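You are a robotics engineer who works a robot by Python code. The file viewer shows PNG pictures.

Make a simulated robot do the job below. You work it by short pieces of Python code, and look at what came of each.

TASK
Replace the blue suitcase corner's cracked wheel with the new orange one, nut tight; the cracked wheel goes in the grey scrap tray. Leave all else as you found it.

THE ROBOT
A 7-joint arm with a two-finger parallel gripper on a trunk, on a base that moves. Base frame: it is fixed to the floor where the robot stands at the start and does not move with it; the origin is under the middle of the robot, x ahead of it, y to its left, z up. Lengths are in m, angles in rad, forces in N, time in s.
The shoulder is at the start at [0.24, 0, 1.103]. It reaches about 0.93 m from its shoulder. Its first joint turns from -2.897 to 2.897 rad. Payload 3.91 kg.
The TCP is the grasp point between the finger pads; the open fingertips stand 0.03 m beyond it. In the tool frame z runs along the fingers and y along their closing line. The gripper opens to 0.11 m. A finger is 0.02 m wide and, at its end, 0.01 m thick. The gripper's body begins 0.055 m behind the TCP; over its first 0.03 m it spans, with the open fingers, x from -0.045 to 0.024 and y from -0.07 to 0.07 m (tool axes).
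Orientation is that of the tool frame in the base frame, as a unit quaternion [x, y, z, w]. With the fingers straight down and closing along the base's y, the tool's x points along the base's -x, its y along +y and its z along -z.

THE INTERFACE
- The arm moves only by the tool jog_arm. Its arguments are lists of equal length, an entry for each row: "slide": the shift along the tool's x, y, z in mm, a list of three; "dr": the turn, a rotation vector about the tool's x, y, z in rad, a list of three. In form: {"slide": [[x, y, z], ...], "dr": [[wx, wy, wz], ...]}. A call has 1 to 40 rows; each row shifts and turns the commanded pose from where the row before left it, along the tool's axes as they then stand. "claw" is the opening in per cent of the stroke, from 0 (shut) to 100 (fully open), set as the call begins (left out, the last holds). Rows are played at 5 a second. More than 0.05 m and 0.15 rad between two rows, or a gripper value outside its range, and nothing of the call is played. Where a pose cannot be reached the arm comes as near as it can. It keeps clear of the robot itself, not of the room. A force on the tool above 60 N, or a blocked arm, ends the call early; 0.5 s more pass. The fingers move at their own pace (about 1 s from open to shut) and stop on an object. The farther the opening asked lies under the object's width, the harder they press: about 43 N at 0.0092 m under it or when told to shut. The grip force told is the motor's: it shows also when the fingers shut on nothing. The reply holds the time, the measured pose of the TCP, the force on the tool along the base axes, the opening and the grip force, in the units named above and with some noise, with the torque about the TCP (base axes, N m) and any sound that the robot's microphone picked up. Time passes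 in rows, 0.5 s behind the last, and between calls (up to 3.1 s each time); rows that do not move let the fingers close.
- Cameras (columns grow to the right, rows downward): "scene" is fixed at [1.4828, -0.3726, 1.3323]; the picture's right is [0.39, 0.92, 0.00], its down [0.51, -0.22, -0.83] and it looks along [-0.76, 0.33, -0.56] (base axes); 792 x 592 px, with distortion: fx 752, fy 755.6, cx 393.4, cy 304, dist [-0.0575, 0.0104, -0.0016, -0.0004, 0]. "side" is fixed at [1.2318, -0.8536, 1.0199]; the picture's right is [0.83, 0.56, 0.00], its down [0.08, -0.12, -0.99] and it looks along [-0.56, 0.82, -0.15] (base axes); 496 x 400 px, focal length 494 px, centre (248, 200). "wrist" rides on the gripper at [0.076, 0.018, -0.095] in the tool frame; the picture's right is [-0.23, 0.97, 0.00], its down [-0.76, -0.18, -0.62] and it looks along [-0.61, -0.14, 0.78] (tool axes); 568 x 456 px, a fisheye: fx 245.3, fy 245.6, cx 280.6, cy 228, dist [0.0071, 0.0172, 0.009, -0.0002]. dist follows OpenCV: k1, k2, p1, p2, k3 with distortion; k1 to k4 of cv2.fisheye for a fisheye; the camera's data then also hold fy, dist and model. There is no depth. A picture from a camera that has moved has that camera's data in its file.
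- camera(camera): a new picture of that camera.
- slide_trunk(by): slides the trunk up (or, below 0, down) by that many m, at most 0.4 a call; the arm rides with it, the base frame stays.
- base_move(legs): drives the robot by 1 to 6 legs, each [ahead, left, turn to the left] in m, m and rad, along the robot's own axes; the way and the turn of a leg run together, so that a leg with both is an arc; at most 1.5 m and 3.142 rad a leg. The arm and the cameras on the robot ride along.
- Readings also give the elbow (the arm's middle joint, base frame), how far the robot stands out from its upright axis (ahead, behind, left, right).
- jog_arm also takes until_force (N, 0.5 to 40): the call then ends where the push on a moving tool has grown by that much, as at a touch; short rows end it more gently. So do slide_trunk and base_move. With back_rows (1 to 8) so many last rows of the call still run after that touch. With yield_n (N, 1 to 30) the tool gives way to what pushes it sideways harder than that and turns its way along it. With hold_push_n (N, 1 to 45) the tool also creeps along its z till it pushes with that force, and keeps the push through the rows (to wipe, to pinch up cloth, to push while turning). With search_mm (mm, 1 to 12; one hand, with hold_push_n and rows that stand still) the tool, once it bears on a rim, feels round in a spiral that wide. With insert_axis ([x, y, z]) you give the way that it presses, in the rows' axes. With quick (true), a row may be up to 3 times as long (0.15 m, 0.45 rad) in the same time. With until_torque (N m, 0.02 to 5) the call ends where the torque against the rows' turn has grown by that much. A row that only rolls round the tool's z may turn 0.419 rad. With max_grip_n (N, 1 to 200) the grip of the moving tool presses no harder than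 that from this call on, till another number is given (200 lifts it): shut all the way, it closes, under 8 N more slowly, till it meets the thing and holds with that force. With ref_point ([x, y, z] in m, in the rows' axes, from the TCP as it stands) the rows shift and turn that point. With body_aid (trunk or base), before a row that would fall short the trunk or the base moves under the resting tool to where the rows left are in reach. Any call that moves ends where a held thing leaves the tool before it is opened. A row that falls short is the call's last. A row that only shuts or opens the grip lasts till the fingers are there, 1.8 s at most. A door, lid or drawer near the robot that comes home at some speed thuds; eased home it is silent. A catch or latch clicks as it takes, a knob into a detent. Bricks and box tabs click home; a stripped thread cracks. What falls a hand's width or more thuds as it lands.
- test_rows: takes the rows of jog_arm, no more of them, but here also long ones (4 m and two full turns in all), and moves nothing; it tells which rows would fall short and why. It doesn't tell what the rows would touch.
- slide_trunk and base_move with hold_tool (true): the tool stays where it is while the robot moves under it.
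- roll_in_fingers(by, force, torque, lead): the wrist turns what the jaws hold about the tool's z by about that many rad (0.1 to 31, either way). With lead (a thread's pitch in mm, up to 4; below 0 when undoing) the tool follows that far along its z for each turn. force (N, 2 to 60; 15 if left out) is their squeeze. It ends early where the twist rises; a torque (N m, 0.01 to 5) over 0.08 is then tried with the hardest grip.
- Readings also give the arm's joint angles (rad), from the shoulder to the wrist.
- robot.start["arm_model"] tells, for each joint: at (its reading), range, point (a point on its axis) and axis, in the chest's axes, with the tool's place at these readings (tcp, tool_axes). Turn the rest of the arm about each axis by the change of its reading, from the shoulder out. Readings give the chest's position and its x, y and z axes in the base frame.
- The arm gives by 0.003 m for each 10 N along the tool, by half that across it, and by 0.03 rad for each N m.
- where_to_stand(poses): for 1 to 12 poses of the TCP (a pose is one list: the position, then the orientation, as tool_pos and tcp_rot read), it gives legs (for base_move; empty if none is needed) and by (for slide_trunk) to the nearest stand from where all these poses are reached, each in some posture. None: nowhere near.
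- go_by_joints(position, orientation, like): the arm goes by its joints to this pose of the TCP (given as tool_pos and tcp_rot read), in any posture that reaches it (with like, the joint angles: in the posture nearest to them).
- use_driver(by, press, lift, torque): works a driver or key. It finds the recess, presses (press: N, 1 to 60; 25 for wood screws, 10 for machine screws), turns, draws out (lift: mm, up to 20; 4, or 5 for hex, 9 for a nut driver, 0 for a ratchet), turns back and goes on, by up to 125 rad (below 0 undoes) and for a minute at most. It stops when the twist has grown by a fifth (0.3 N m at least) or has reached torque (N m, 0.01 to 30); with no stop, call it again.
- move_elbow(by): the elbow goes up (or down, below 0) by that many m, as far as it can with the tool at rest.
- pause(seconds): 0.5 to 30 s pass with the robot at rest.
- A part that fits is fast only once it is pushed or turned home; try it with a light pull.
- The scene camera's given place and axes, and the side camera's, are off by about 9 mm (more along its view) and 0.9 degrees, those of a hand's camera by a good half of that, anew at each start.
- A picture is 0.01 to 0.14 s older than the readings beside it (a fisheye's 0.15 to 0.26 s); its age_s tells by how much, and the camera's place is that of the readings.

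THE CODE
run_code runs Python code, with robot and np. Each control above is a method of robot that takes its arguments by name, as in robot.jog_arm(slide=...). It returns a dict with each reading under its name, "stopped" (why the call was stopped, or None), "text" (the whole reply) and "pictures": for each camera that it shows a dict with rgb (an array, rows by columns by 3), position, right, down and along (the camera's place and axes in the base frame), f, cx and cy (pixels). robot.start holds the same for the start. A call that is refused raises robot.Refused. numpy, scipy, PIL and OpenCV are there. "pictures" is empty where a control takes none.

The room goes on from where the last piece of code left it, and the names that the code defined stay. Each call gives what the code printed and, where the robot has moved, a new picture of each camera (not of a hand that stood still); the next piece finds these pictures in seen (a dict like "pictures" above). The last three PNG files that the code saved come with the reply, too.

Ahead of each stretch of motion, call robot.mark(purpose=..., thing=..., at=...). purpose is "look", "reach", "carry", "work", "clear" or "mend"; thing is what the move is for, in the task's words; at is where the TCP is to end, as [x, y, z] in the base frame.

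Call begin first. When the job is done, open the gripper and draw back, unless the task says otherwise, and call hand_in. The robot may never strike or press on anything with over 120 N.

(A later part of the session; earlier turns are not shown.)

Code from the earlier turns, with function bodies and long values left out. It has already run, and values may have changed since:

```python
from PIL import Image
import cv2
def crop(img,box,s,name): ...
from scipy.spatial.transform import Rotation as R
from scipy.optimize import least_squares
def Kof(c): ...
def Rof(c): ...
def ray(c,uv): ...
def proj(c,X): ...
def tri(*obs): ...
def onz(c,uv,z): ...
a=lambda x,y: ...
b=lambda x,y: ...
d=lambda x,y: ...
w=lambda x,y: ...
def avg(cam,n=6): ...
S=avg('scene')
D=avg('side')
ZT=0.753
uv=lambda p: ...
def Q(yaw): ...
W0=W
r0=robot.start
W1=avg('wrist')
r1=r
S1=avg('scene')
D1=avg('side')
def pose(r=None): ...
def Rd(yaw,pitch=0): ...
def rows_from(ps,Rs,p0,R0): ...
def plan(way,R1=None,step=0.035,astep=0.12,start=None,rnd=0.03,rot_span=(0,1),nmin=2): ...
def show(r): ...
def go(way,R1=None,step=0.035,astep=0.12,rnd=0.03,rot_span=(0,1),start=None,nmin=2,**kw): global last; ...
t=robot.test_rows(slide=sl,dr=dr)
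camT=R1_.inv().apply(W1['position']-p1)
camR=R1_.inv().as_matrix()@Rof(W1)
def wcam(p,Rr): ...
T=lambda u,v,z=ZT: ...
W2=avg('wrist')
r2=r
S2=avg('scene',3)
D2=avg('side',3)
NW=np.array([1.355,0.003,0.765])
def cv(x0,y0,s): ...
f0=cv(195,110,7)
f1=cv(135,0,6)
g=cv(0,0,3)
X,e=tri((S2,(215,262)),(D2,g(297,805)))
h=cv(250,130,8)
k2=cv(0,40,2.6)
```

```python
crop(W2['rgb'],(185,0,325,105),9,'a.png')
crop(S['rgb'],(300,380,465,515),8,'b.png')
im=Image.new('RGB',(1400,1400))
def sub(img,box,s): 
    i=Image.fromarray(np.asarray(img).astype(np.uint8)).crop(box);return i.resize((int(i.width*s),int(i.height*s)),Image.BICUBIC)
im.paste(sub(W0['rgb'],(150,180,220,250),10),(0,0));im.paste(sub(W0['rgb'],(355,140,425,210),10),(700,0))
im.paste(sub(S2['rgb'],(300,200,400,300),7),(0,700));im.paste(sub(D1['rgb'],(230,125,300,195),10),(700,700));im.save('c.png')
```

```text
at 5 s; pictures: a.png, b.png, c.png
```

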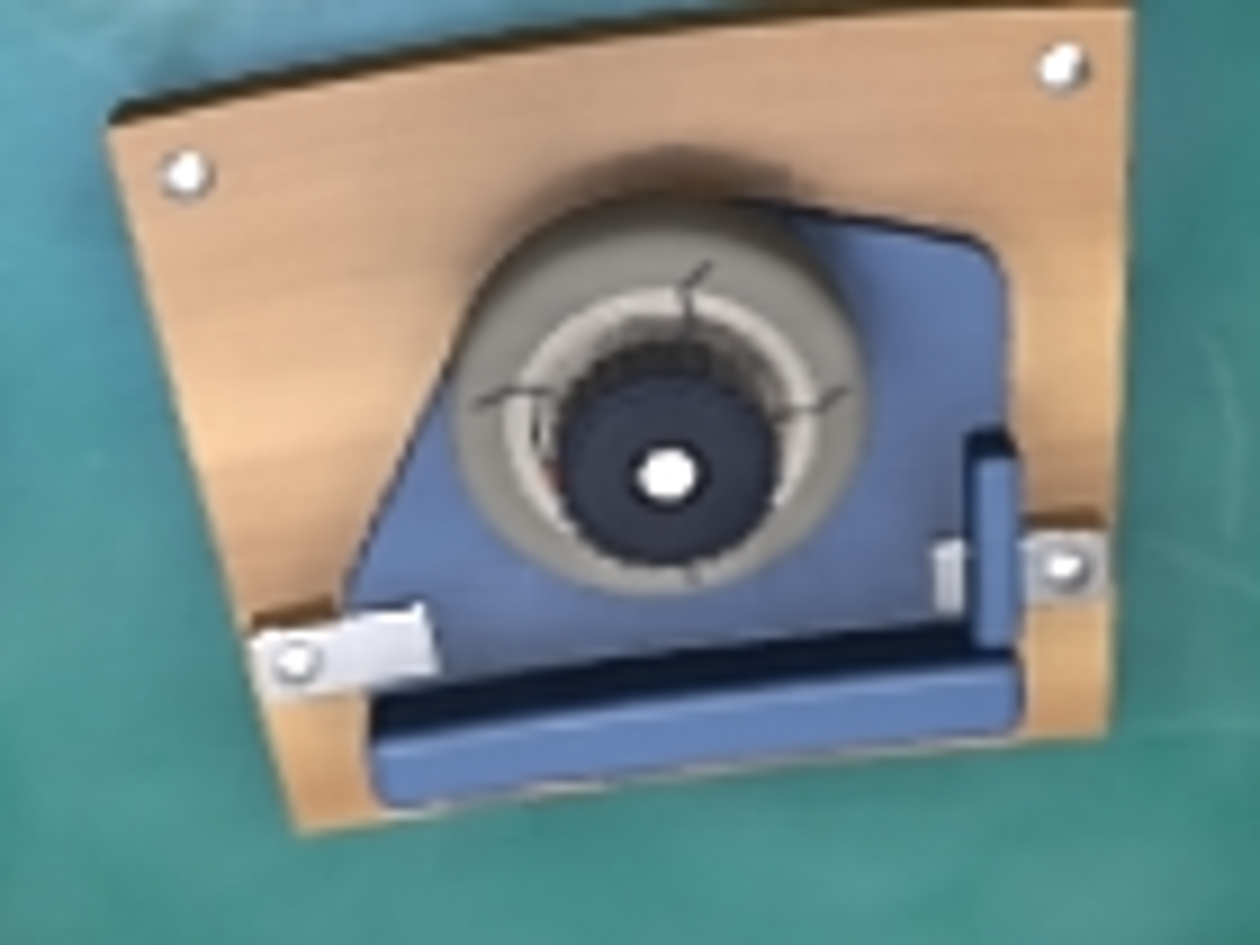

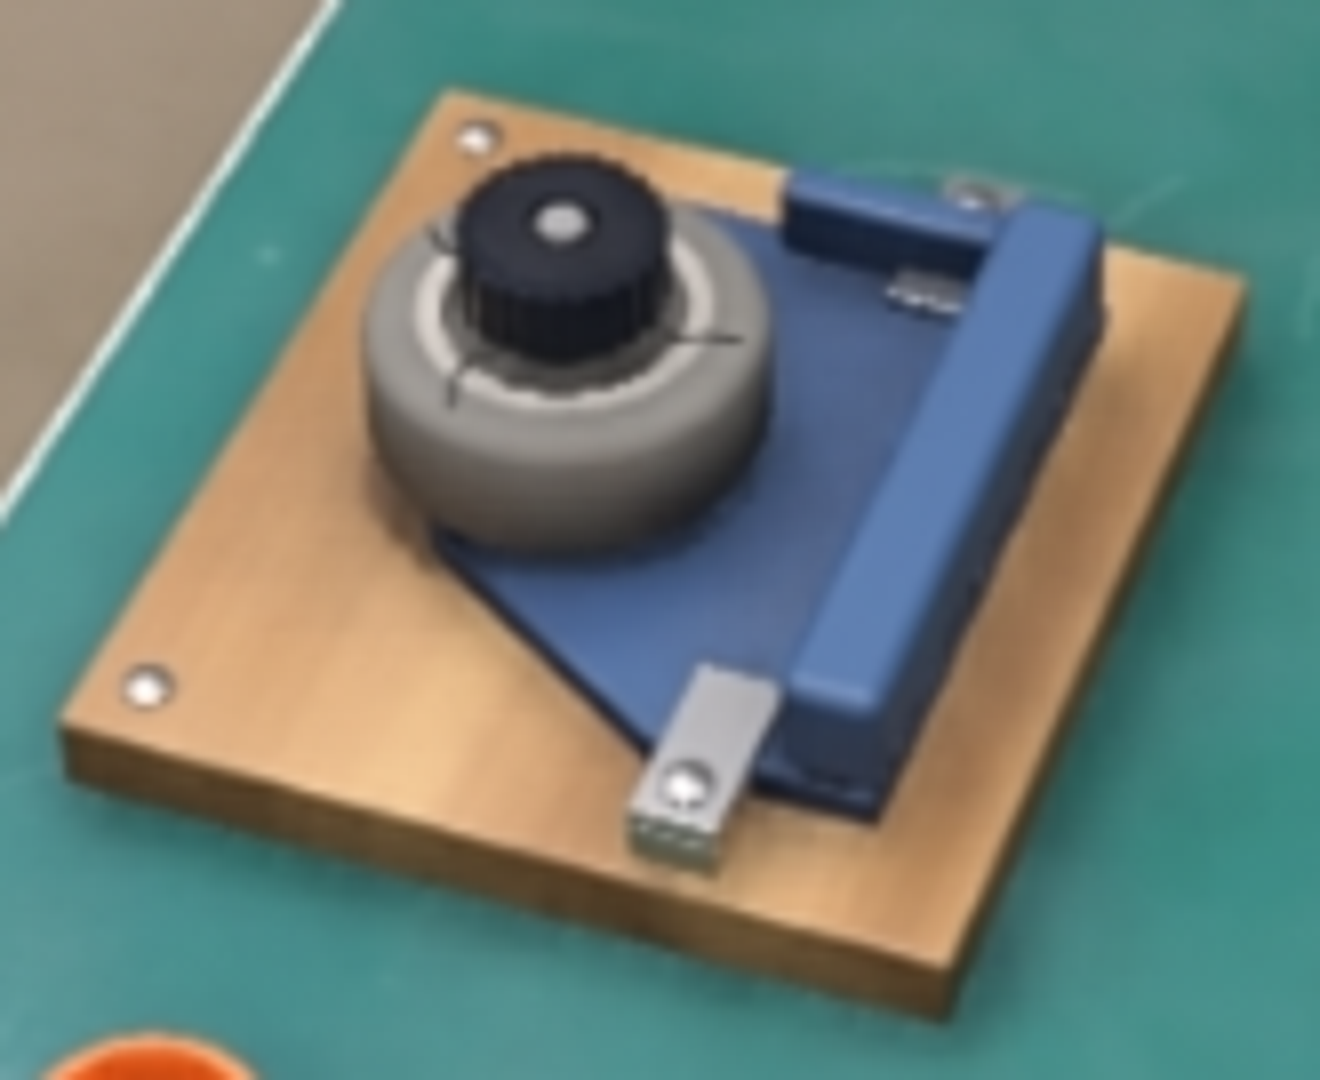

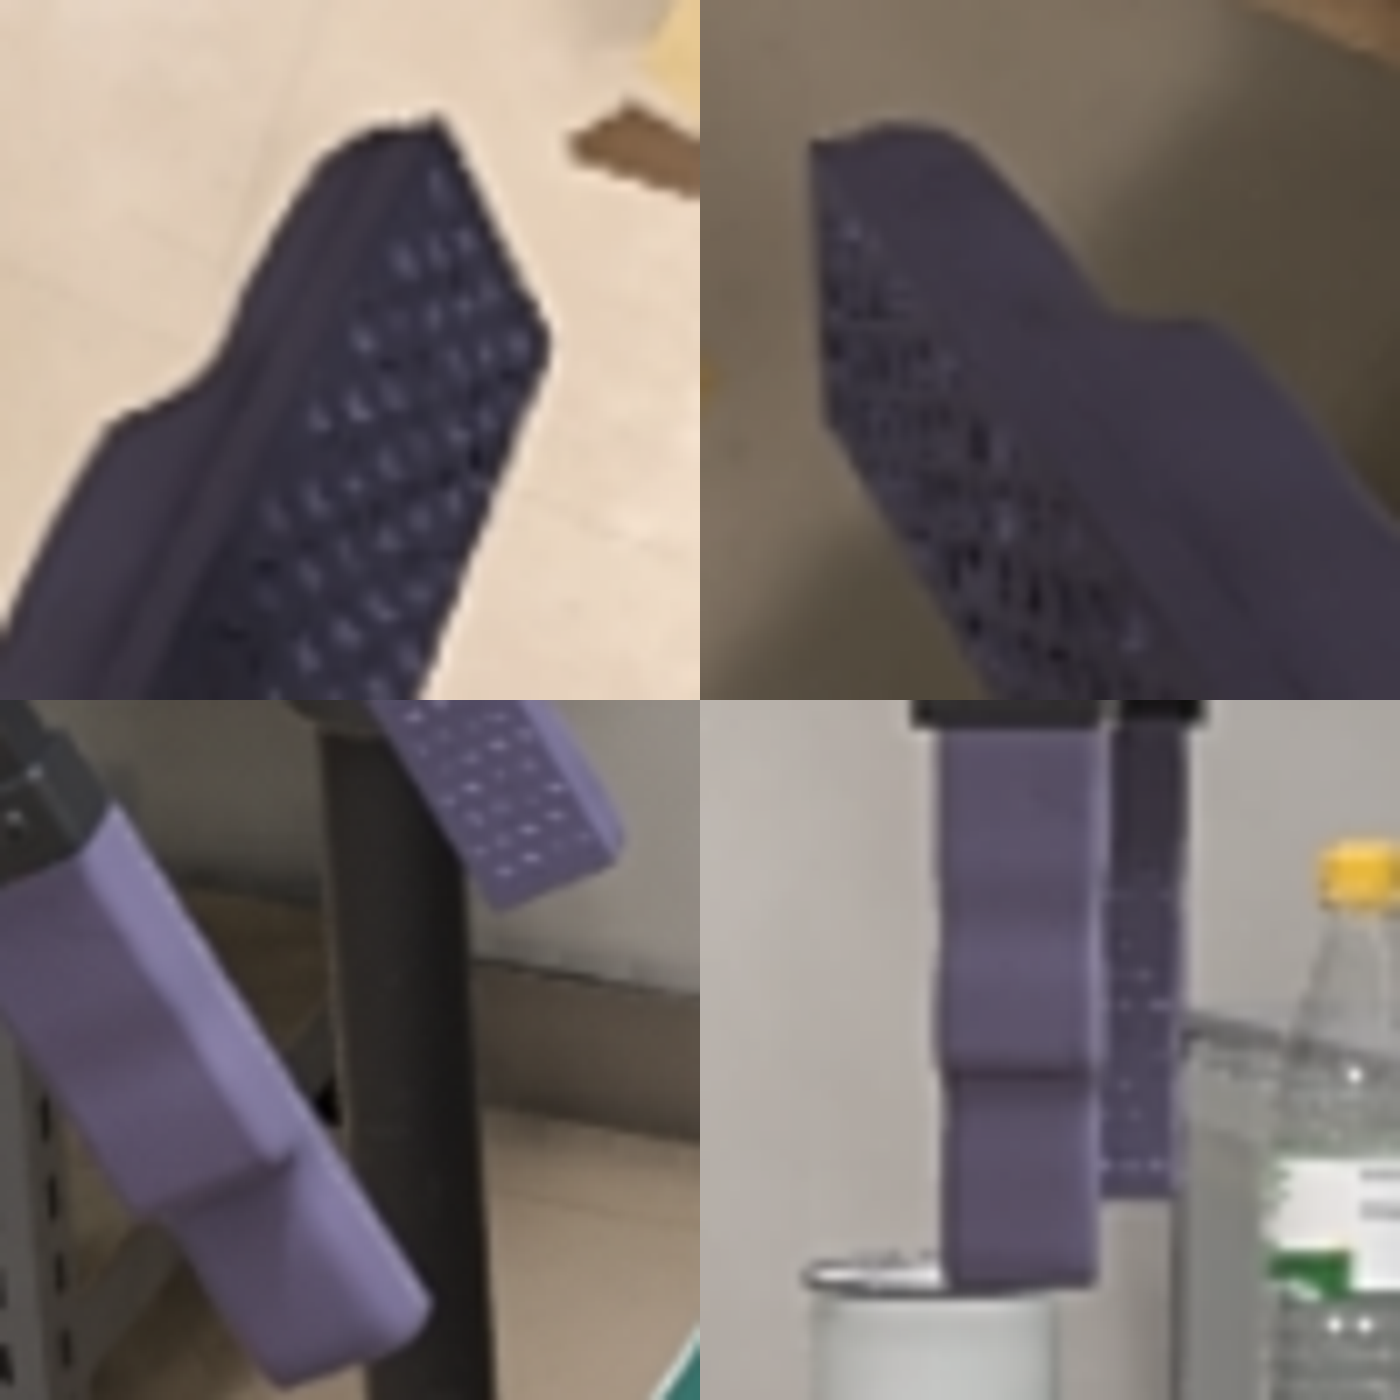

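```python
def avg(cam,n=6):
    RR=[robot.camera(camera=cam) for i in range(n)];L=[x['pictures'][cam] for x in RR]
    c=dict(L[-1]); c['rgb']=np.mean([l['rgb'].astype(float) for l in L],0)
    for k in ('position','right','down','along'): c[k]=np.mean([l[k] for l in L],0)
    c['sd']=np.std([l['position'] for l in L],0);return c
x=robot.camera(camera='wrist');print(x['text'])
W2=avg('wrist');print(W2['sd'])
for rr,ww in [(r0,W0),(r1,W1),(r2,W2)]:
    p,Rr=pose(rr);print(Rr.inv().apply(ww['position']-p),R.from_matrix(Rr.inv().as_matrix()@Rof(ww)).as_rotvec())
def blob(c,p,rad):
    img=c['rgb'];p=np.array(p,float)
    for it in range(3):
        x0,y0=int(round(p[0])),int(round(p[1]));n=int(rad+4)
        ys,xs=np.mgrid[y0-n:y0+n+1,x0-n:x0+n+1];I=img[ys,xs].astype(float);d=np.hypot(xs-p[0],ys-p[1])
        gfeat=I[...,1]-I[...,0]
        bg=np.median(gfeat[(d>rad)&(d<rad+3)]);fg=np.percentile(gfeat[d<rad*0.4],60)
        thr=bg*0.45 if fg>-30 else -5
        m=cv2.resize(gfeat,None,fx=8,fy=8,interpolation=cv2.INTER_CUBIC)<thr
        from scipy import ndimage as ni
        lab,_=ni.label(ni.binary_fill_holes(m));l=lab[lab.shape[0]//2,lab.shape[1]//2]
        yy,xx=np.nonzero(lab==l);p=np.array([x0-n+(xx.mean()+.5)/8-.5,y0-n+(yy.mean()+.5)/8-.5])
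    return tuple(p)
views={'S':S,'D':D,'W0':W0,'W1':W1,'W2':W2}
s8=cv(300,380,8);w2=cv(185,0,9);w1=cv(250,130,8)
obs={
'nut':{'S':s8(563,221),'D':b(404,179),'W1':w1(580,595),'W2':w2(667,473)},
'sc1':{'S':s8(148,686),'D':b(336,469),'W1':w1(183,470),'W2':w2(187,174)},
'sc2':{'S':s8(478,137),'D':b(158,297),'W1':w1(724,162),'W2':w2(1063,67)},
'cl1':{'S':s8(687,783),'W1':w1(396,764),'W2':w2(297,661)},
'cl2':{'W1':w1(906,498),'W2':w2(1066,567)},
'k1':{'S':s8(57,722),'D':b(308,497),'W1':w1(120,455),'W2':w2(106,130)},
'k2':{'S':s8(953,970),'D':b(860,452),'W1':w1(450,876),'W2':w2(298,836)},
'k3':{'S':s8(1249,278),'W1':w1(1000,595),'W2':w2(1110,738)},
'k4':{'S':s8(447,89),'D':b(110,291),'W1':w1(745,97),'W2':w2(1134,9)},
}
for n,o in {'capA':{'S':((318,523),19),'D':((372,327),15),'W1':((250,220),12),'W2':((162,51),14)},
 'capB':{'S':((546,374),16),'D':((382,260),11),'W2':((366,117),11)},
 'capC':{'S':((535,312),15),'D':((340,246),10),'W0':((502,238),8),'W1':((490,163),11),'W2':((430,103),10)},
 'b1':{'S':((437,343),15),'D':((309,263),10),'W1':((430,134),12),'W2':((396,44),13)},
 'b2':{'S':((483,394),16),'W2':((339,87),12)},
 'b3':{'S':((599,425),17),'D':((434,269),11),'W2':((326,144),9)},
 'b4':{'S':((668,446),18),'D':((473,268),11),'W2':((318,167),9)},
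 'b5':{'S':((738,475),19),'W2':((308,185),8)}}.items():
    obs[n]={v:blob(views[v],p,rad) for v,(p,rad) in o.items()}
for i,(p,q) in enumerate([((410,103),(550,60)),((605,84),(728,105)),((1137,475),(1055,675)),((540,185),(635,158)),((722,912),(502,990)),((135,535),(118,388)),((485,352),(510,290)),((657,412),(637,405)),((568,613),(470,583)),((407,562),(345,475)),((890,452),(837,533)),((727,517),(658,542))]):
    obs['box%d'%i]={'W0':f0(*p),'W1':f1(*q)}
l_=cv(150,180,10);r_=cv(355-70,140,10);s2=cv(300,200-100,7);d1=cv(230-70,125-70,10)
# (view, wrist view giving the tool pose, sx, sy, half gap, pixel)
tips=[('W0','W0',1,-1,.055,l_(440,112)),('W0','W0',-1,-1,.055,l_(556,350)),('W0','W0',1,1,.055,r_(808,140)),('W0','W0',-1,1,.055,r_(824,420)),
('S','W2',1,1,.055,s2(497,913)),('S','W2',-1,1,.055,s2(617,860)),('S','W2',-1,-1,.055,s2(436,1303)),('D','W1',-1,1,.055,d1(1175,1198)),('D','W1',-1,-1,.055,d1(1100,1283))]
def corr(c,x):
    c=dict(c);M=Rof(c);c['position']=c['position']+M@x[:3];M=M@R.from_rotvec(x[3:]).as_matrix();c['right'],c['down'],c['along']=M.T;return c
def toolof(c):
    Rt=R.from_matrix(Rof(c)@camR.T);return c['position']-Rt.apply(camT),Rt
pairs=[(r0,W0),(r1,W1),(r2,W2)]
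def BA(verbose=True):
    global XC,PT,camT,camR
    camT=np.mean([pose(rr)[1].inv().apply(ww['position']-pose(rr)[0]) for rr,ww in pairs],0)
    camR=R.concatenate([R.from_matrix(pose(rr)[1].inv().as_matrix()@Rof(ww)) for rr,ww in pairs]).mean().as_matrix()
    names=[n for n in obs if len(obs[n])>1]
    X0=np.concatenate([np.zeros(20)]+[tri(*[(views[v],p) for v,p in obs[n].items()])[0] for n in names])
    tp={k:toolof(v) for k,v in views.items() if k[0]=='W'}
    def res(x,pr=False):
        C={k:corr(v,x[{'S':0,'D':6,'W':12}[k[0]]:][:6]) for k,v in views.items()};o=[]
        for i,n in enumerate(names):
            e=[proj(C[v],x[20+3*i:23+3*i])-p for v,p in obs[n].items()];o+=[q/0.35 for q in e]
            if pr: print(n,x[20+3*i:23+3*i],np.round(np.linalg.norm(e,axis=1),2))
        for v,wv,sx,sy,hg,p in tips:
            pp,Rr=tp[wv];e=proj(C[v],pp+Rr.apply([sx*(0.01+x[18]),sy*hg,0.03+x[19]]))-p;o.append(e/0.6)
            if pr: print('tip',v,e)
        o+=[x[0:3]/.007,x[3:6]/.011,x[6:9]/.007,x[9:12]/.011,x[12:15]/.004,x[15:18]/.007,x[18:20]/.0007]
        return np.concatenate(o)
    s=least_squares(res,X0,loss='soft_l1',f_scale=2,x_scale=0.001);XC=s.x[:20];PT={n:s.x[20+3*i:23+3*i] for i,n in enumerate(names)}
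    sd=np.sqrt(np.diag(np.linalg.inv(s.jac.T@s.jac)))
    if verbose: res(s.x,True)
    print(XC[:18].reshape(3,6),XC[18:],'sd wrist',sd[12:18],'sd nut',sd[20:23],s.cost)
BA()
CS=lambda c:corr(c,XC[0:6]);CD=lambda c:corr(c,XC[6:12]);CW=lambda c:corr(c,XC[12:18])
```

```text
taken
[0. 0. 0.]
[ 0.0749  0.0174 -0.0944] [-0.4777 -0.6044  1.7241]
[ 0.0749  0.0187 -0.0959] [-0.4809 -0.6038  1.7221]
[ 0.0754  0.0156 -0.0934] [-0.4803 -0.6025  1.7238]
nut [ 0.9332 -0.1702  0.8039] [0.05 0.21 0.58 0.45]
sc1 [ 0.9484 -0.235   0.7611] [0.13 0.38 0.96 0.27]
sc2 [ 0.8673 -0.1577  0.7617] [0.04 0.29 0.47 0.33]
cl1 [ 0.9994 -0.1817  0.7695] [0.18 0.64 0.46]
cl2 [ 0.9205 -0.1011  0.7636] [0. 0.]
k1 [ 0.9485 -0.2473  0.7597] [0.22 0.09 1.04 0.97]
k2 [ 1.032  -0.1606  0.7599] [0.25 0.43 0.16 0.22]
k3 [ 0.9379 -0.0709  0.7608] [0.02 0.15 0.13]
k4 [ 0.8551 -0.1575  0.7611] [0.19 0.12 0.36 0.5 ]
capA [ 1.0155 -0.2588  0.756 ] [0.35 0.27 0.54 0.46]
capB [0.9154 0.0614 0.7568] [0.11 0.15 0.07]
capC [0.8019 0.1187 0.758 ] [0.2  0.3  1.15 0.43 0.42]
b1 [ 0.804  -0.0277  0.7531] [0.18 0.32 0.49 0.15]
b2 [ 0.9132 -0.0215  0.752 ] [0.04 0.06]
b3 [1.0115 0.0692 0.7521] [0.25 0.61 0.33]
b4 [1.0701 0.1168 0.7511] [ 0.88 15.86  0.04]
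b5 [1.1333 0.1553 0.7515] [0.11 0.26]
box0 [ 0.6096 -0.4842  0.1212] [0.02 0.02]
box1 [ 0.624  -0.3756  0.1298] [0.13 0.12]
box2 [ 0.9306 -0.1073  0.1351] [0.08 0.06]
box3 [ 0.6668 -0.4208  0.1502] [0.7  0.62]
box4 [ 1.2245 -0.4303  0.129 ] [0.59 0.49]
box5 [ 0.8338 -0.74    0.1124] [0. 0.]
box6 [ 0.7545 -0.477   0.1561] [0.39 0.34]
box7 [ 0.8133 -0.3901  0.161 ] [0.25 0.22]
box8 [ 0.9367 -0.475   0.1557] [0.16 0.13]
box9 [ 0.8772 -0.5623  0.1553] [0.1  0.08]
box10 [ 0.8693 -0.2606  0.161 ] [0.4  0.33]
box11 [ 0.8951 -0.3646  0.1525] [0.28 0.24]
tip W0 [0.8319 0.1873]
tip W0 [ 0.6467 -0.1494]
tip W0 [-2.1286 -0.377 ]
tip W0 [-1.7089 -0.5478]
tip S [-0.6405  0.1367]
tip S [-0.4051  0.4247]
tip S [ 0.111 -1.232]
tip D [ 0.1472 -0.3702]
tip D [ 0.1797 -1.0646]
[[-0.0051  0.0057  0.0029 -0.0009  0.0025  0.0141]
 [-0.0028  0.006   0.003   0.0004 -0.0054 -0.0032]
 [ 0.0012  0.011  -0.0071  0.005  -0.001   0.0112]] [-0.0002 -0.0006] sd wrist [0.0006 0.0005 0.0005 0.0019 0.0025 0.0016] sd nut [0.0006 0.0006 0.001 ] 166.95660803391223
at 5 s; pictures: none, as the robot has not moved
```

```python
del obs['b4']['D']
print(t.keys(),x.keys())
for rr,ww in pairs:
    p,Rr=pose(rr);print(p-(ww['position']-Rr.apply([.076,.018,-.095])), rr['pictures'].keys(), rr['pictures']['wrist']['position'] if rr['pictures'] else None, ww['position'])
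BA(False)
X=onz(CW(W2),(205.3,218.6),0.772);print(X,uv(X))
for p in [(300,134),(400,81),(480,47)]: print(uv(onz(CW(W1),p,.75)))
print(uv(onz(CS(S),(360,352),.75)))
```

```text
dict_keys(['stopped', 'text', 'every row is in reach', 'pictures']) dict_keys(['stopped', 'text', 'taken', 'pictures'])
[-0.0011  0.0005  0.0006] dict_keys(['scene', 'wrist', 'side']) [ 0.3975 -0.3288  1.0634] [ 0.3975 -0.3288  1.0634]
[-0.0007 -0.0011 -0.0009] dict_keys([]) None [ 0.7705 -0.2647  1.0635]
[-0.0027  0.0003  0.0012] dict_keys([]) None [ 0.8494 -0.2625  1.0578]
[[-0.0052  0.0047  0.0026 -0.0024  0.0027  0.0128]
 [-0.0036  0.0043  0.0003 -0.001  -0.0043 -0.0005]
 [ 0.0011  0.0109 -0.0071  0.0046 -0.0007  0.0108]] [-0.0002 -0.0006] sd wrist [0.0006 0.0005 0.0005 0.0019 0.0025 0.0016] sd nut [0.0006 0.0006 0.001 ] 58.66914382775928
[1.3707 0.0093 0.772 ] [0.9962 0.9416]
[0.7765 0.4308]
[0.6191 0.4356]
[0.4743 0.4429]
[0.6512 0.4412]
at 5 s; pictures: none, as the robot has not moved
```

```python
pairs=[(r0,W0)];BA(False);print(PT['nut'])
robot.mark(purpose="reach",thing="nut of the suitcase corner",at=[0.925,-0.18,1.01])
last=robot.base_move(legs=[[0.112,-0.068,0]],hold_tool=True);print(last['text'])
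def now(): return toolof(robot.camera(camera='wrist')['pictures']['wrist'])
print(now()[0],now()[1].as_quat())
```

```text
[[-0.0053  0.0046  0.003  -0.0023  0.0027  0.0126]
 [-0.0036  0.0043  0.0006 -0.0009 -0.0044 -0.0006]
 [ 0.0012  0.0108 -0.0071  0.0045 -0.0006  0.0109]] [-0.0002 -0.0005] sd wrist [0.0006 0.0005 0.0005 0.0019 0.0025 0.0016] sd nut [0.0006 0.0006 0.001 ] 58.81149361184261
[ 0.9333 -0.1701  0.8038]
clock: 6.4
tool_pos: [0.9237, -0.1789, 1.0125]
tcp_rot: [-0.452, 0.857, 0.116, 0.218]
ft_force: [0.6, 0.0, -0.2]
wrist_torque: [0.0, -0.05, -0.03]
finger_gap: 0.1101
finger_force: 0.0
joint angles: [2.016, 1.342, -1.176, 2.145, 1.789, -1.564, -0.386]
elbow: [0.5753, -0.3967, 1.0351]
trunk travel left (down, up): [-0.617, 0.066]
robot x, y, heading: [0.3205, -0.1472, 0.453]
stands out: [0.579, 0.34, 0.34, 0.407]
chest position: [0.4471, -0.0862, 1.1011]
chest axes: [[0.8992, 0.4376, 0.0002], [-0.4376, 0.8992, -0.0003], [-0.0003, 0.0001, 1.0]]
cut short: leg 1
[ 0.9233 -0.1806  1.012 ] [-0.4523  0.8568  0.1168  0.2182]
at 6 s; pictures: scene, wrist, side
```

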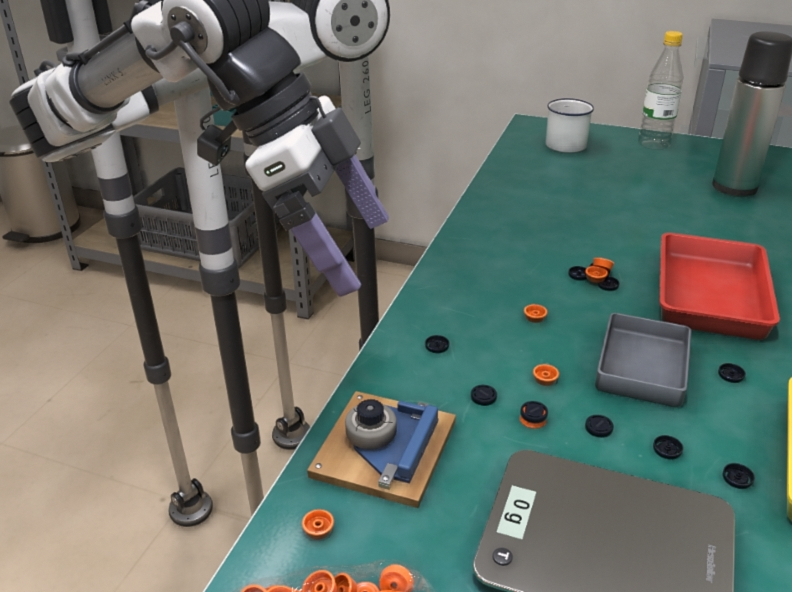

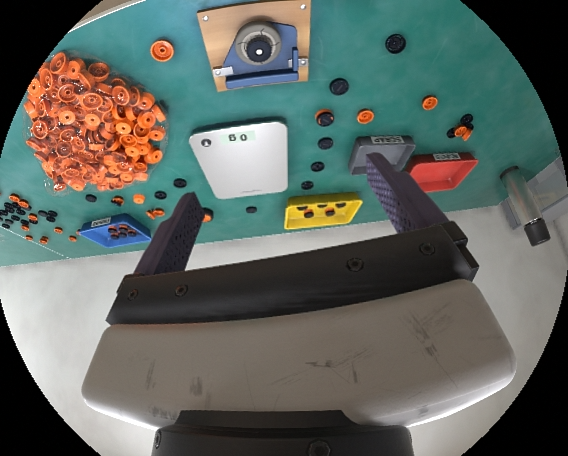

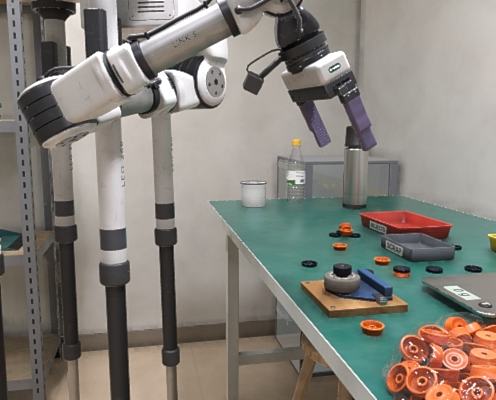

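```python
print({k:v for k,v in last.items() if k not in('text','pictures')})
NUT=PT['nut'].copy();NW=np.array([1.371,0.009,0.762])
def test(seq,start=None):
    p0,R0=start or now();sl,dr=rows_from([np.array(p) for p,_ in seq],[q for _,q in seq],p0,R0)
    return robot.test_rows(slide=sl,dr=dr)['text']
print(test([(NUT+[0,0,.09],Rd(.82)),(NUT+[0,0,.0],Rd(.82))]))
for pit in (0.35,0.5,0.65,0.8):
    Rr=Rd(0.05,pit);print(pit,test([(NUT+[0,0,.09],Rd(.82)),(NW-Rr.apply([0,0,.024]),Rr)]))
```

```text
{'stopped': None, 'clock': 6.4, 'tool_pos': [0.9237, -0.1789, 1.0125], 'tcp_rot': [-0.452, 0.857, 0.116, 0.218], 'ft_force': [0.6, 0.0, -0.2], 'wrist_torque': [0.0, -0.05, -0.03], 'finger_gap': 0.1101, 'finger_force': 0.0, 'joint angles': [2.016, 1.342, -1.176, 2.145, 1.789, -1.564, -0.386], 'elbow': [0.5753, -0.3967, 1.0351], 'trunk travel left (down, up)': [-0.617, 0.066], 'robot x, y, heading': [0.3205, -0.1472, 0.453], 'stands out': [0.579, 0.34, 0.34, 0.407], 'chest position': [0.4471, -0.0862, 1.1011], 'chest axes': [[0.8992, 0.4376, 0.0002], [-0.4376, 0.8992, -0.0003], [-0.0003, 0.0001, 1.0]], 'cut short': 'leg 1'}
every row is in reach
0.35 would fall short: row 2 (row 2: the arm is stretched; short by 0.054 m and 0.105 rad; no clear posture reaches the last pose from here; it does with the base 0.1 m ahead and 0.0 to the left and the trunk moved by -0.15; with body_aid the robot looks for a place from which the rows are in reach)
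0.5 would fall short: row 2 (row 2: the arm is stretched; short by 0.02 m and 0.035 rad; no clear posture reaches the last pose from here; it does with the base 0.1 m ahead and 0.0 to the left; with body_aid the robot looks for a place from which the rows are in reach)
0.65 every row is in reach
0.8 every row is in reach
at 6 s; pictures: scene, wrist, side
```

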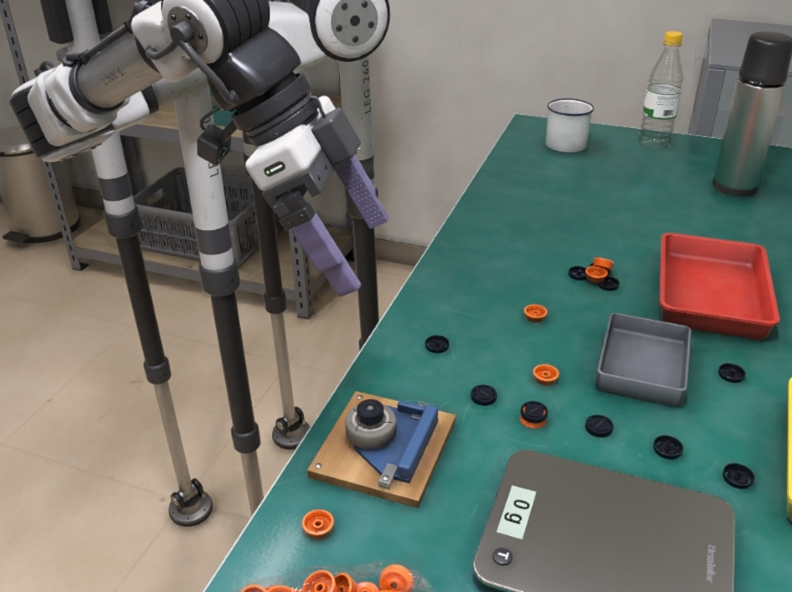

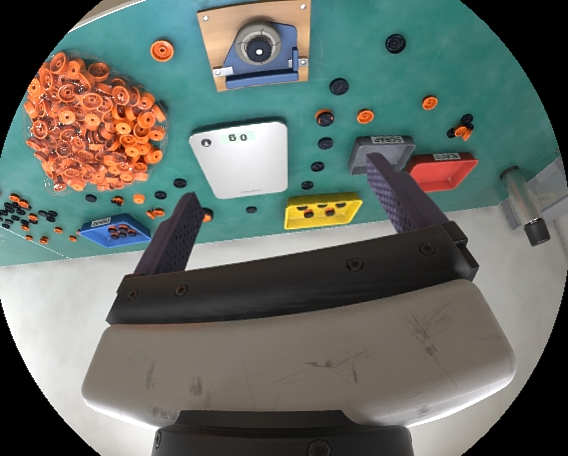

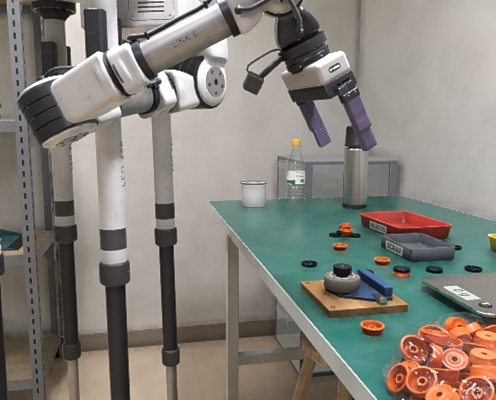

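```python
p0,R0=now()
print(test([(p0-np.array([0.13,-0.012,0])*k/10,R0) for k in range(1,8)]))
for pit in (0.55,0.6):
    Rr=Rd(0.05,pit);print(pit,test([(NUT+[0,0,.09],Rd(.82)),(NW-Rr.apply([0,0,.024]),Rr)]))
for dz in (0.08,0.12):
  for pit in (0.45,0.5,0.55):
    Rr=Rd(0.05,pit);print(dz,pit,test([(NUT+[0,0,.09],Rd(.82)),(NW+[0,0,dz]-Rr.apply([0,0,.024]),Rr)])[:90])
S3=avg('scene');D3=avg('side')
d=np.abs(S3['rgb']/S3['rgb'][300:,450:].mean((0,1))-S['rgb']/S['rgb'][300:,450:].mean((0,1))).max(2)
Image.fromarray(np.clip(d*600,0,255).astype(np.uint8)).save('a.png')
crop(S3['rgb'],(0,0,420,320),3,'b.png')
```

```text
every row is in reach
0.55 would fall short: row 2 (row 2: the arm is stretched; short by 0.009 m and 0.017 rad; the last pose is in reach with the trunk moved by -0.05 m; with body_aid the robot looks for a place from which the rows are in reach)
0.6 every row is in reach
0.08 0.45 would fall short: row 2 (row 2: the arm is stretched; short by 0.018 m and 0.035 rad; no c
0.08 0.5 would fall short: row 2 (row 2: the arm is stretched; short by 0.006 m and 0.017 rad; no c
0.08 0.55 every row is in reach
0.12 0.45 would fall short: row 2 (row 2: the arm is stretched; short by 0.016 m and 0.035 rad; no c
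0.12 0.5 would fall short: row 2 (row 2: the arm is stretched; short by 0.003 m and 0.0 rad; no cle
0.12 0.55 every row is in reach
at 6 s; pictures: scene, wrist, side, a.png, b.png
```

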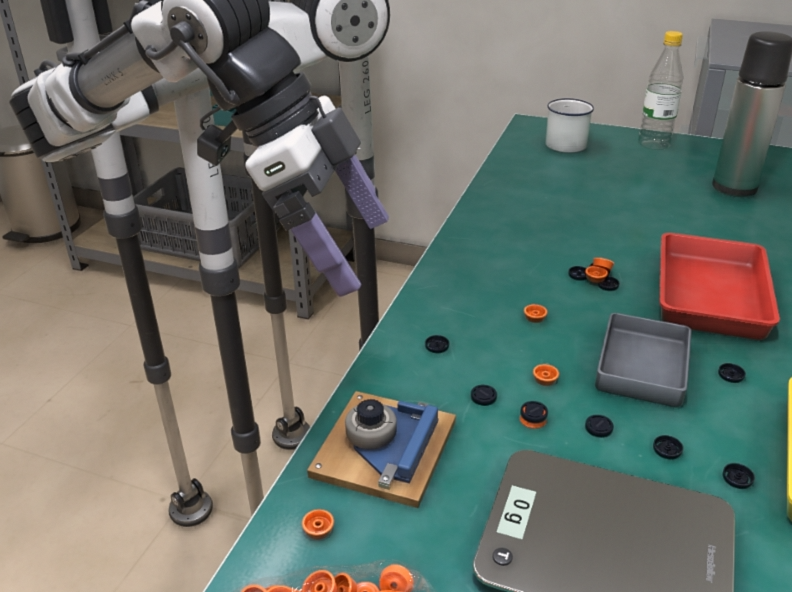

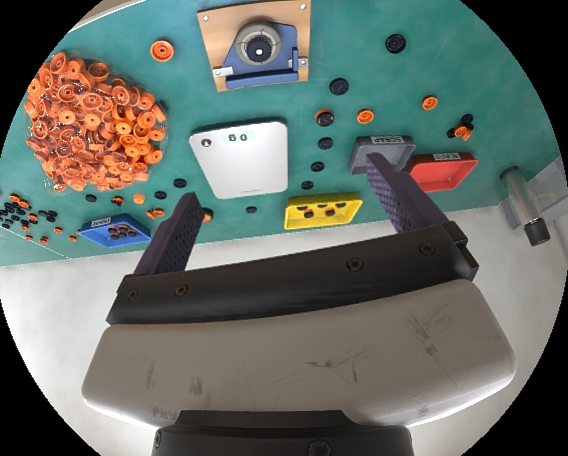

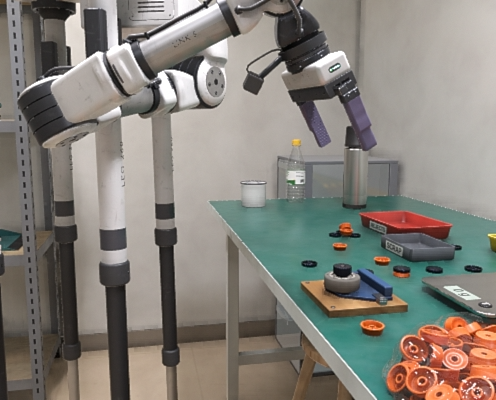

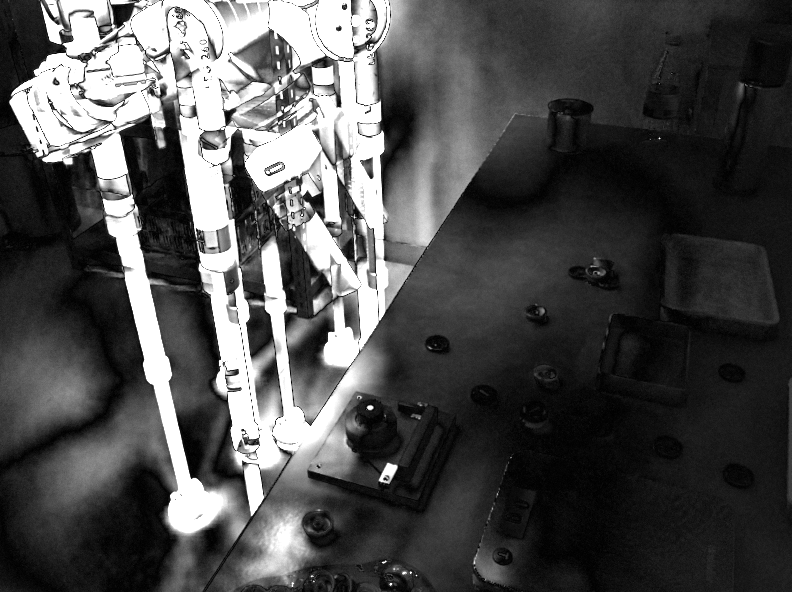

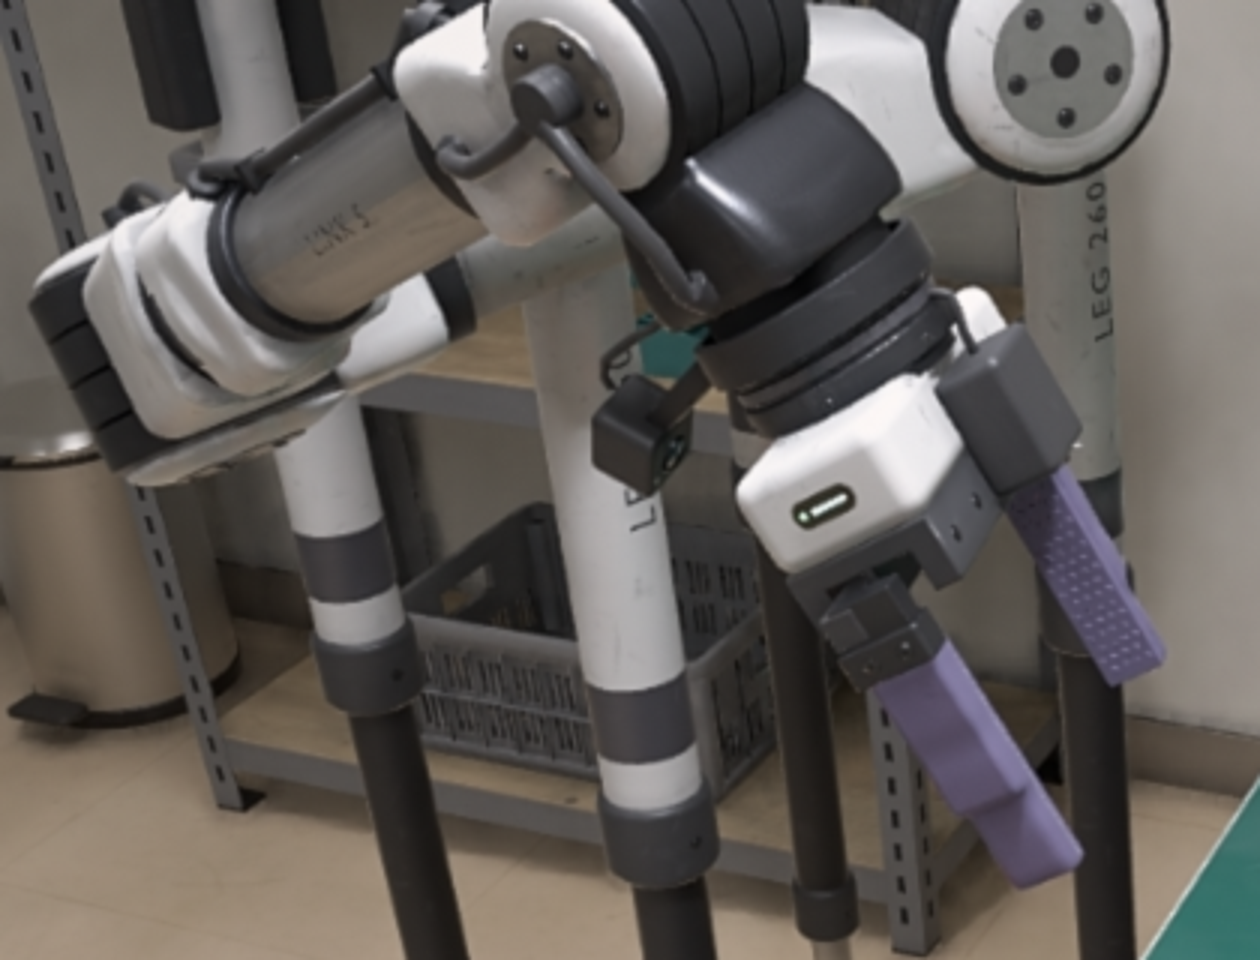

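```python
def circ(c,rad,z,n=48):
    t=np.linspace(0,2*np.pi,n);return np.stack([c[0]+rad*np.cos(t),c[1]+rad*np.sin(t),np.full(n,z)],1)
def over(c,box,s,curves,cols=[(255,0,0),(0,255,0),(255,255,0),(0,255,255),(255,0,255),(255,128,0),(255,255,255)]):
    im=np.array(sub(c['rgb'],box,s))
    for i,X in enumerate(curves):
        q=(np.atleast_2d(proj(c,X))+.5-box[:2])*s
        for p in q: cv2.circle(im,(int(p[0]),int(p[1])),1 if len(q)>4 else 3,cols[i%len(cols)],-1)
    return Image.fromarray(im)
def tile(ims,name):
    o=Image.new('RGB',(sum(i.width for i in ims),max(i.height for i in ims)));x=0
    for i in ims:o.paste(i,(x,0));x+=i.width
    o.save(name)
cur=[circ(NUT,.0135,.804),circ(NUT,.0135,.790),circ(NUT,.019,.789),circ(NUT,.027,.784),circ(NUT,.027,.771)]
tile([over(CS(S),(340,392,405,457),11,cur),over(CD(D),(318,255,368,305),14,cur)],'a.png')
tile([sub(S['rgb'],(340,392,405,457),11),sub(D['rgb'],(318,255,368,305),14)],'b.png')
```

```text
at 6 s; pictures: a.png, b.png
```

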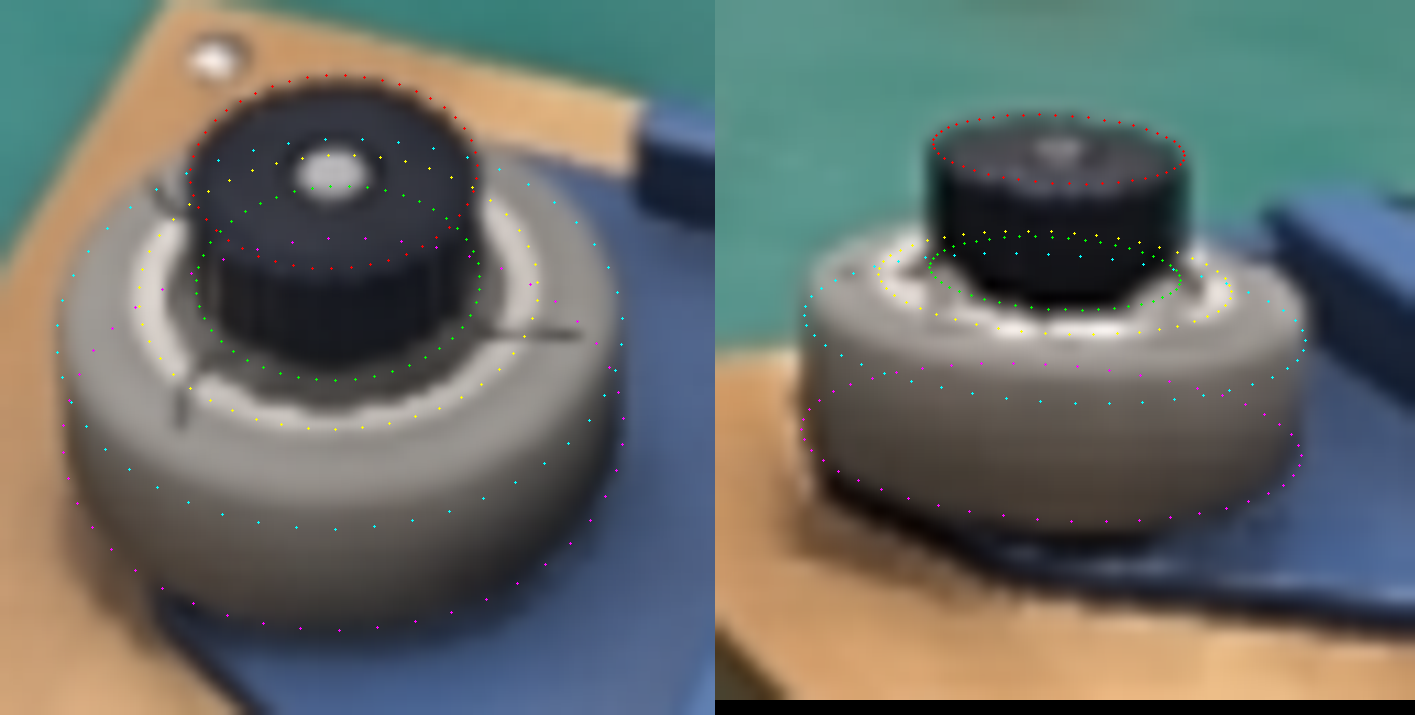

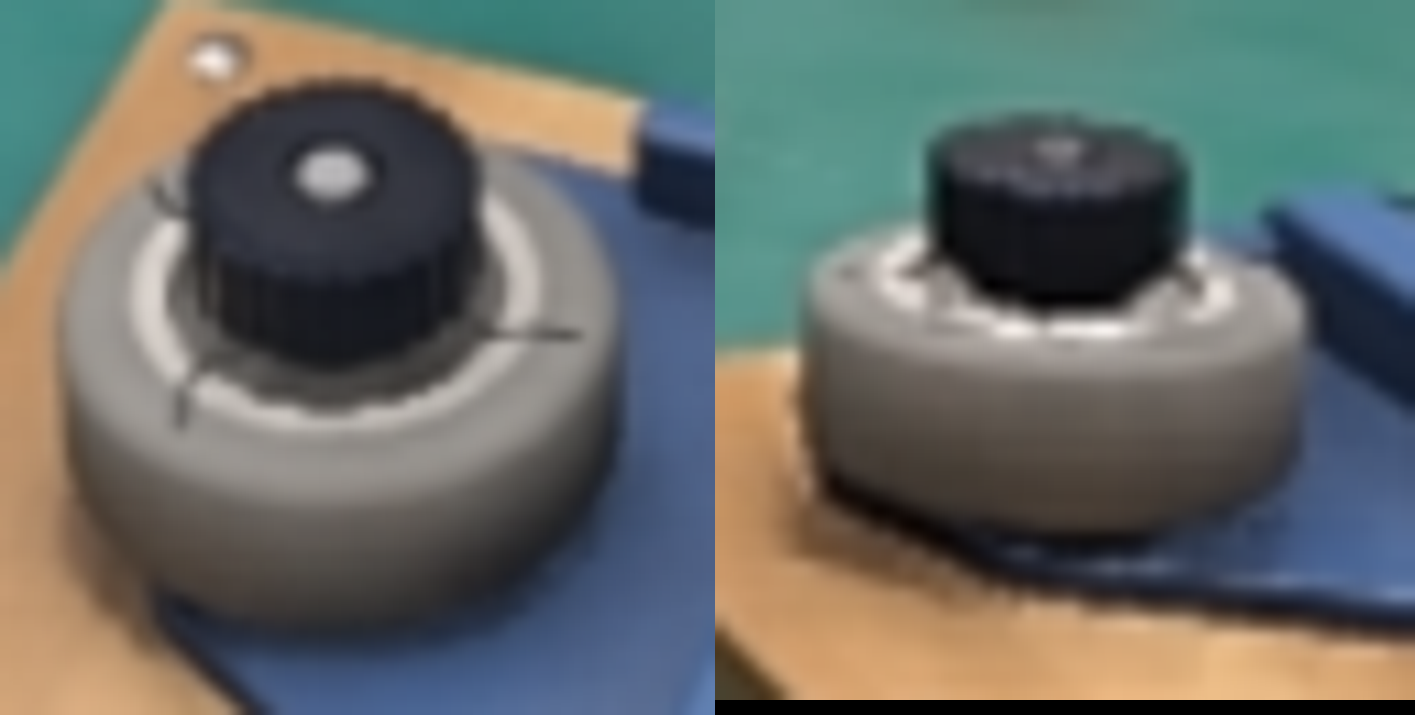

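```python
YAW=0.80
robot.mark(purpose="reach",thing="nut",at=[NUT[0],NUT[1],0.822])
r=go([[NUT[0],NUT[1],0.90],[NUT[0],NUT[1],0.848]],Rd(YAW),start=now(),rot_span=(0,0.85),claw=42)
W3=avg('wrist');S3=avg('scene');D3=avg('side');print(now()[0],(now()[1]*Rd(YAW).inv()).as_rotvec())
def tipsX(p,Rr,gap): return np.array([p+Rr.apply([sx*.01,sy*gap/2,.0295]) for sx in(1,-1) for sy in (1,-1)])
cur=[circ(NUT,.0137,.803),circ(NUT,.003,.8038),circ(NUT,.019,.789),tipsX(*now(),r['finger_gap'])]
over(CW(W3),(190,80,380,260),7,cur).save('a.png')
tile([over(CS(S3),(330,360,410,440),9,cur),over(CD(D3),(318,235,368,285),14,cur)],'b.png')
```

```text
clock: 8.1
tool_pos: [0.9356, -0.169, 0.8464]
tcp_rot: [-0.389, 0.921, 0.001, 0.001]
ft_force: [0.1, 0.0, 1.6]
wrist_torque: [-0.01, 0.03, 0.01]
finger_gap: 0.0459
finger_force: 0.0
joint angles: [1.822, 1.398, -1.609, 2.1, 1.403, -1.623, -0.07]
elbow: [0.6441, -0.3845, 1.038]
joints allow a turn about the tool's z of: [3.142, -2.967]
trunk travel left (down, up): [-0.617, 0.066]
robot x, y, heading: [0.3206, -0.1472, 0.453]
stands out: [0.59, 0.34, 0.34, 0.417]
chest position: [0.4475, -0.0864, 1.1007]
chest axes: [[0.8992, 0.4376, 0.0], [-0.4376, 0.8992, 0.0], [0.0, 0.0, 1.0]]
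[ 0.9352 -0.1689  0.8465] [0.0029 0.0017 0.0003]
at 8 s; pictures: scene, wrist, side, a.png, b.png
```

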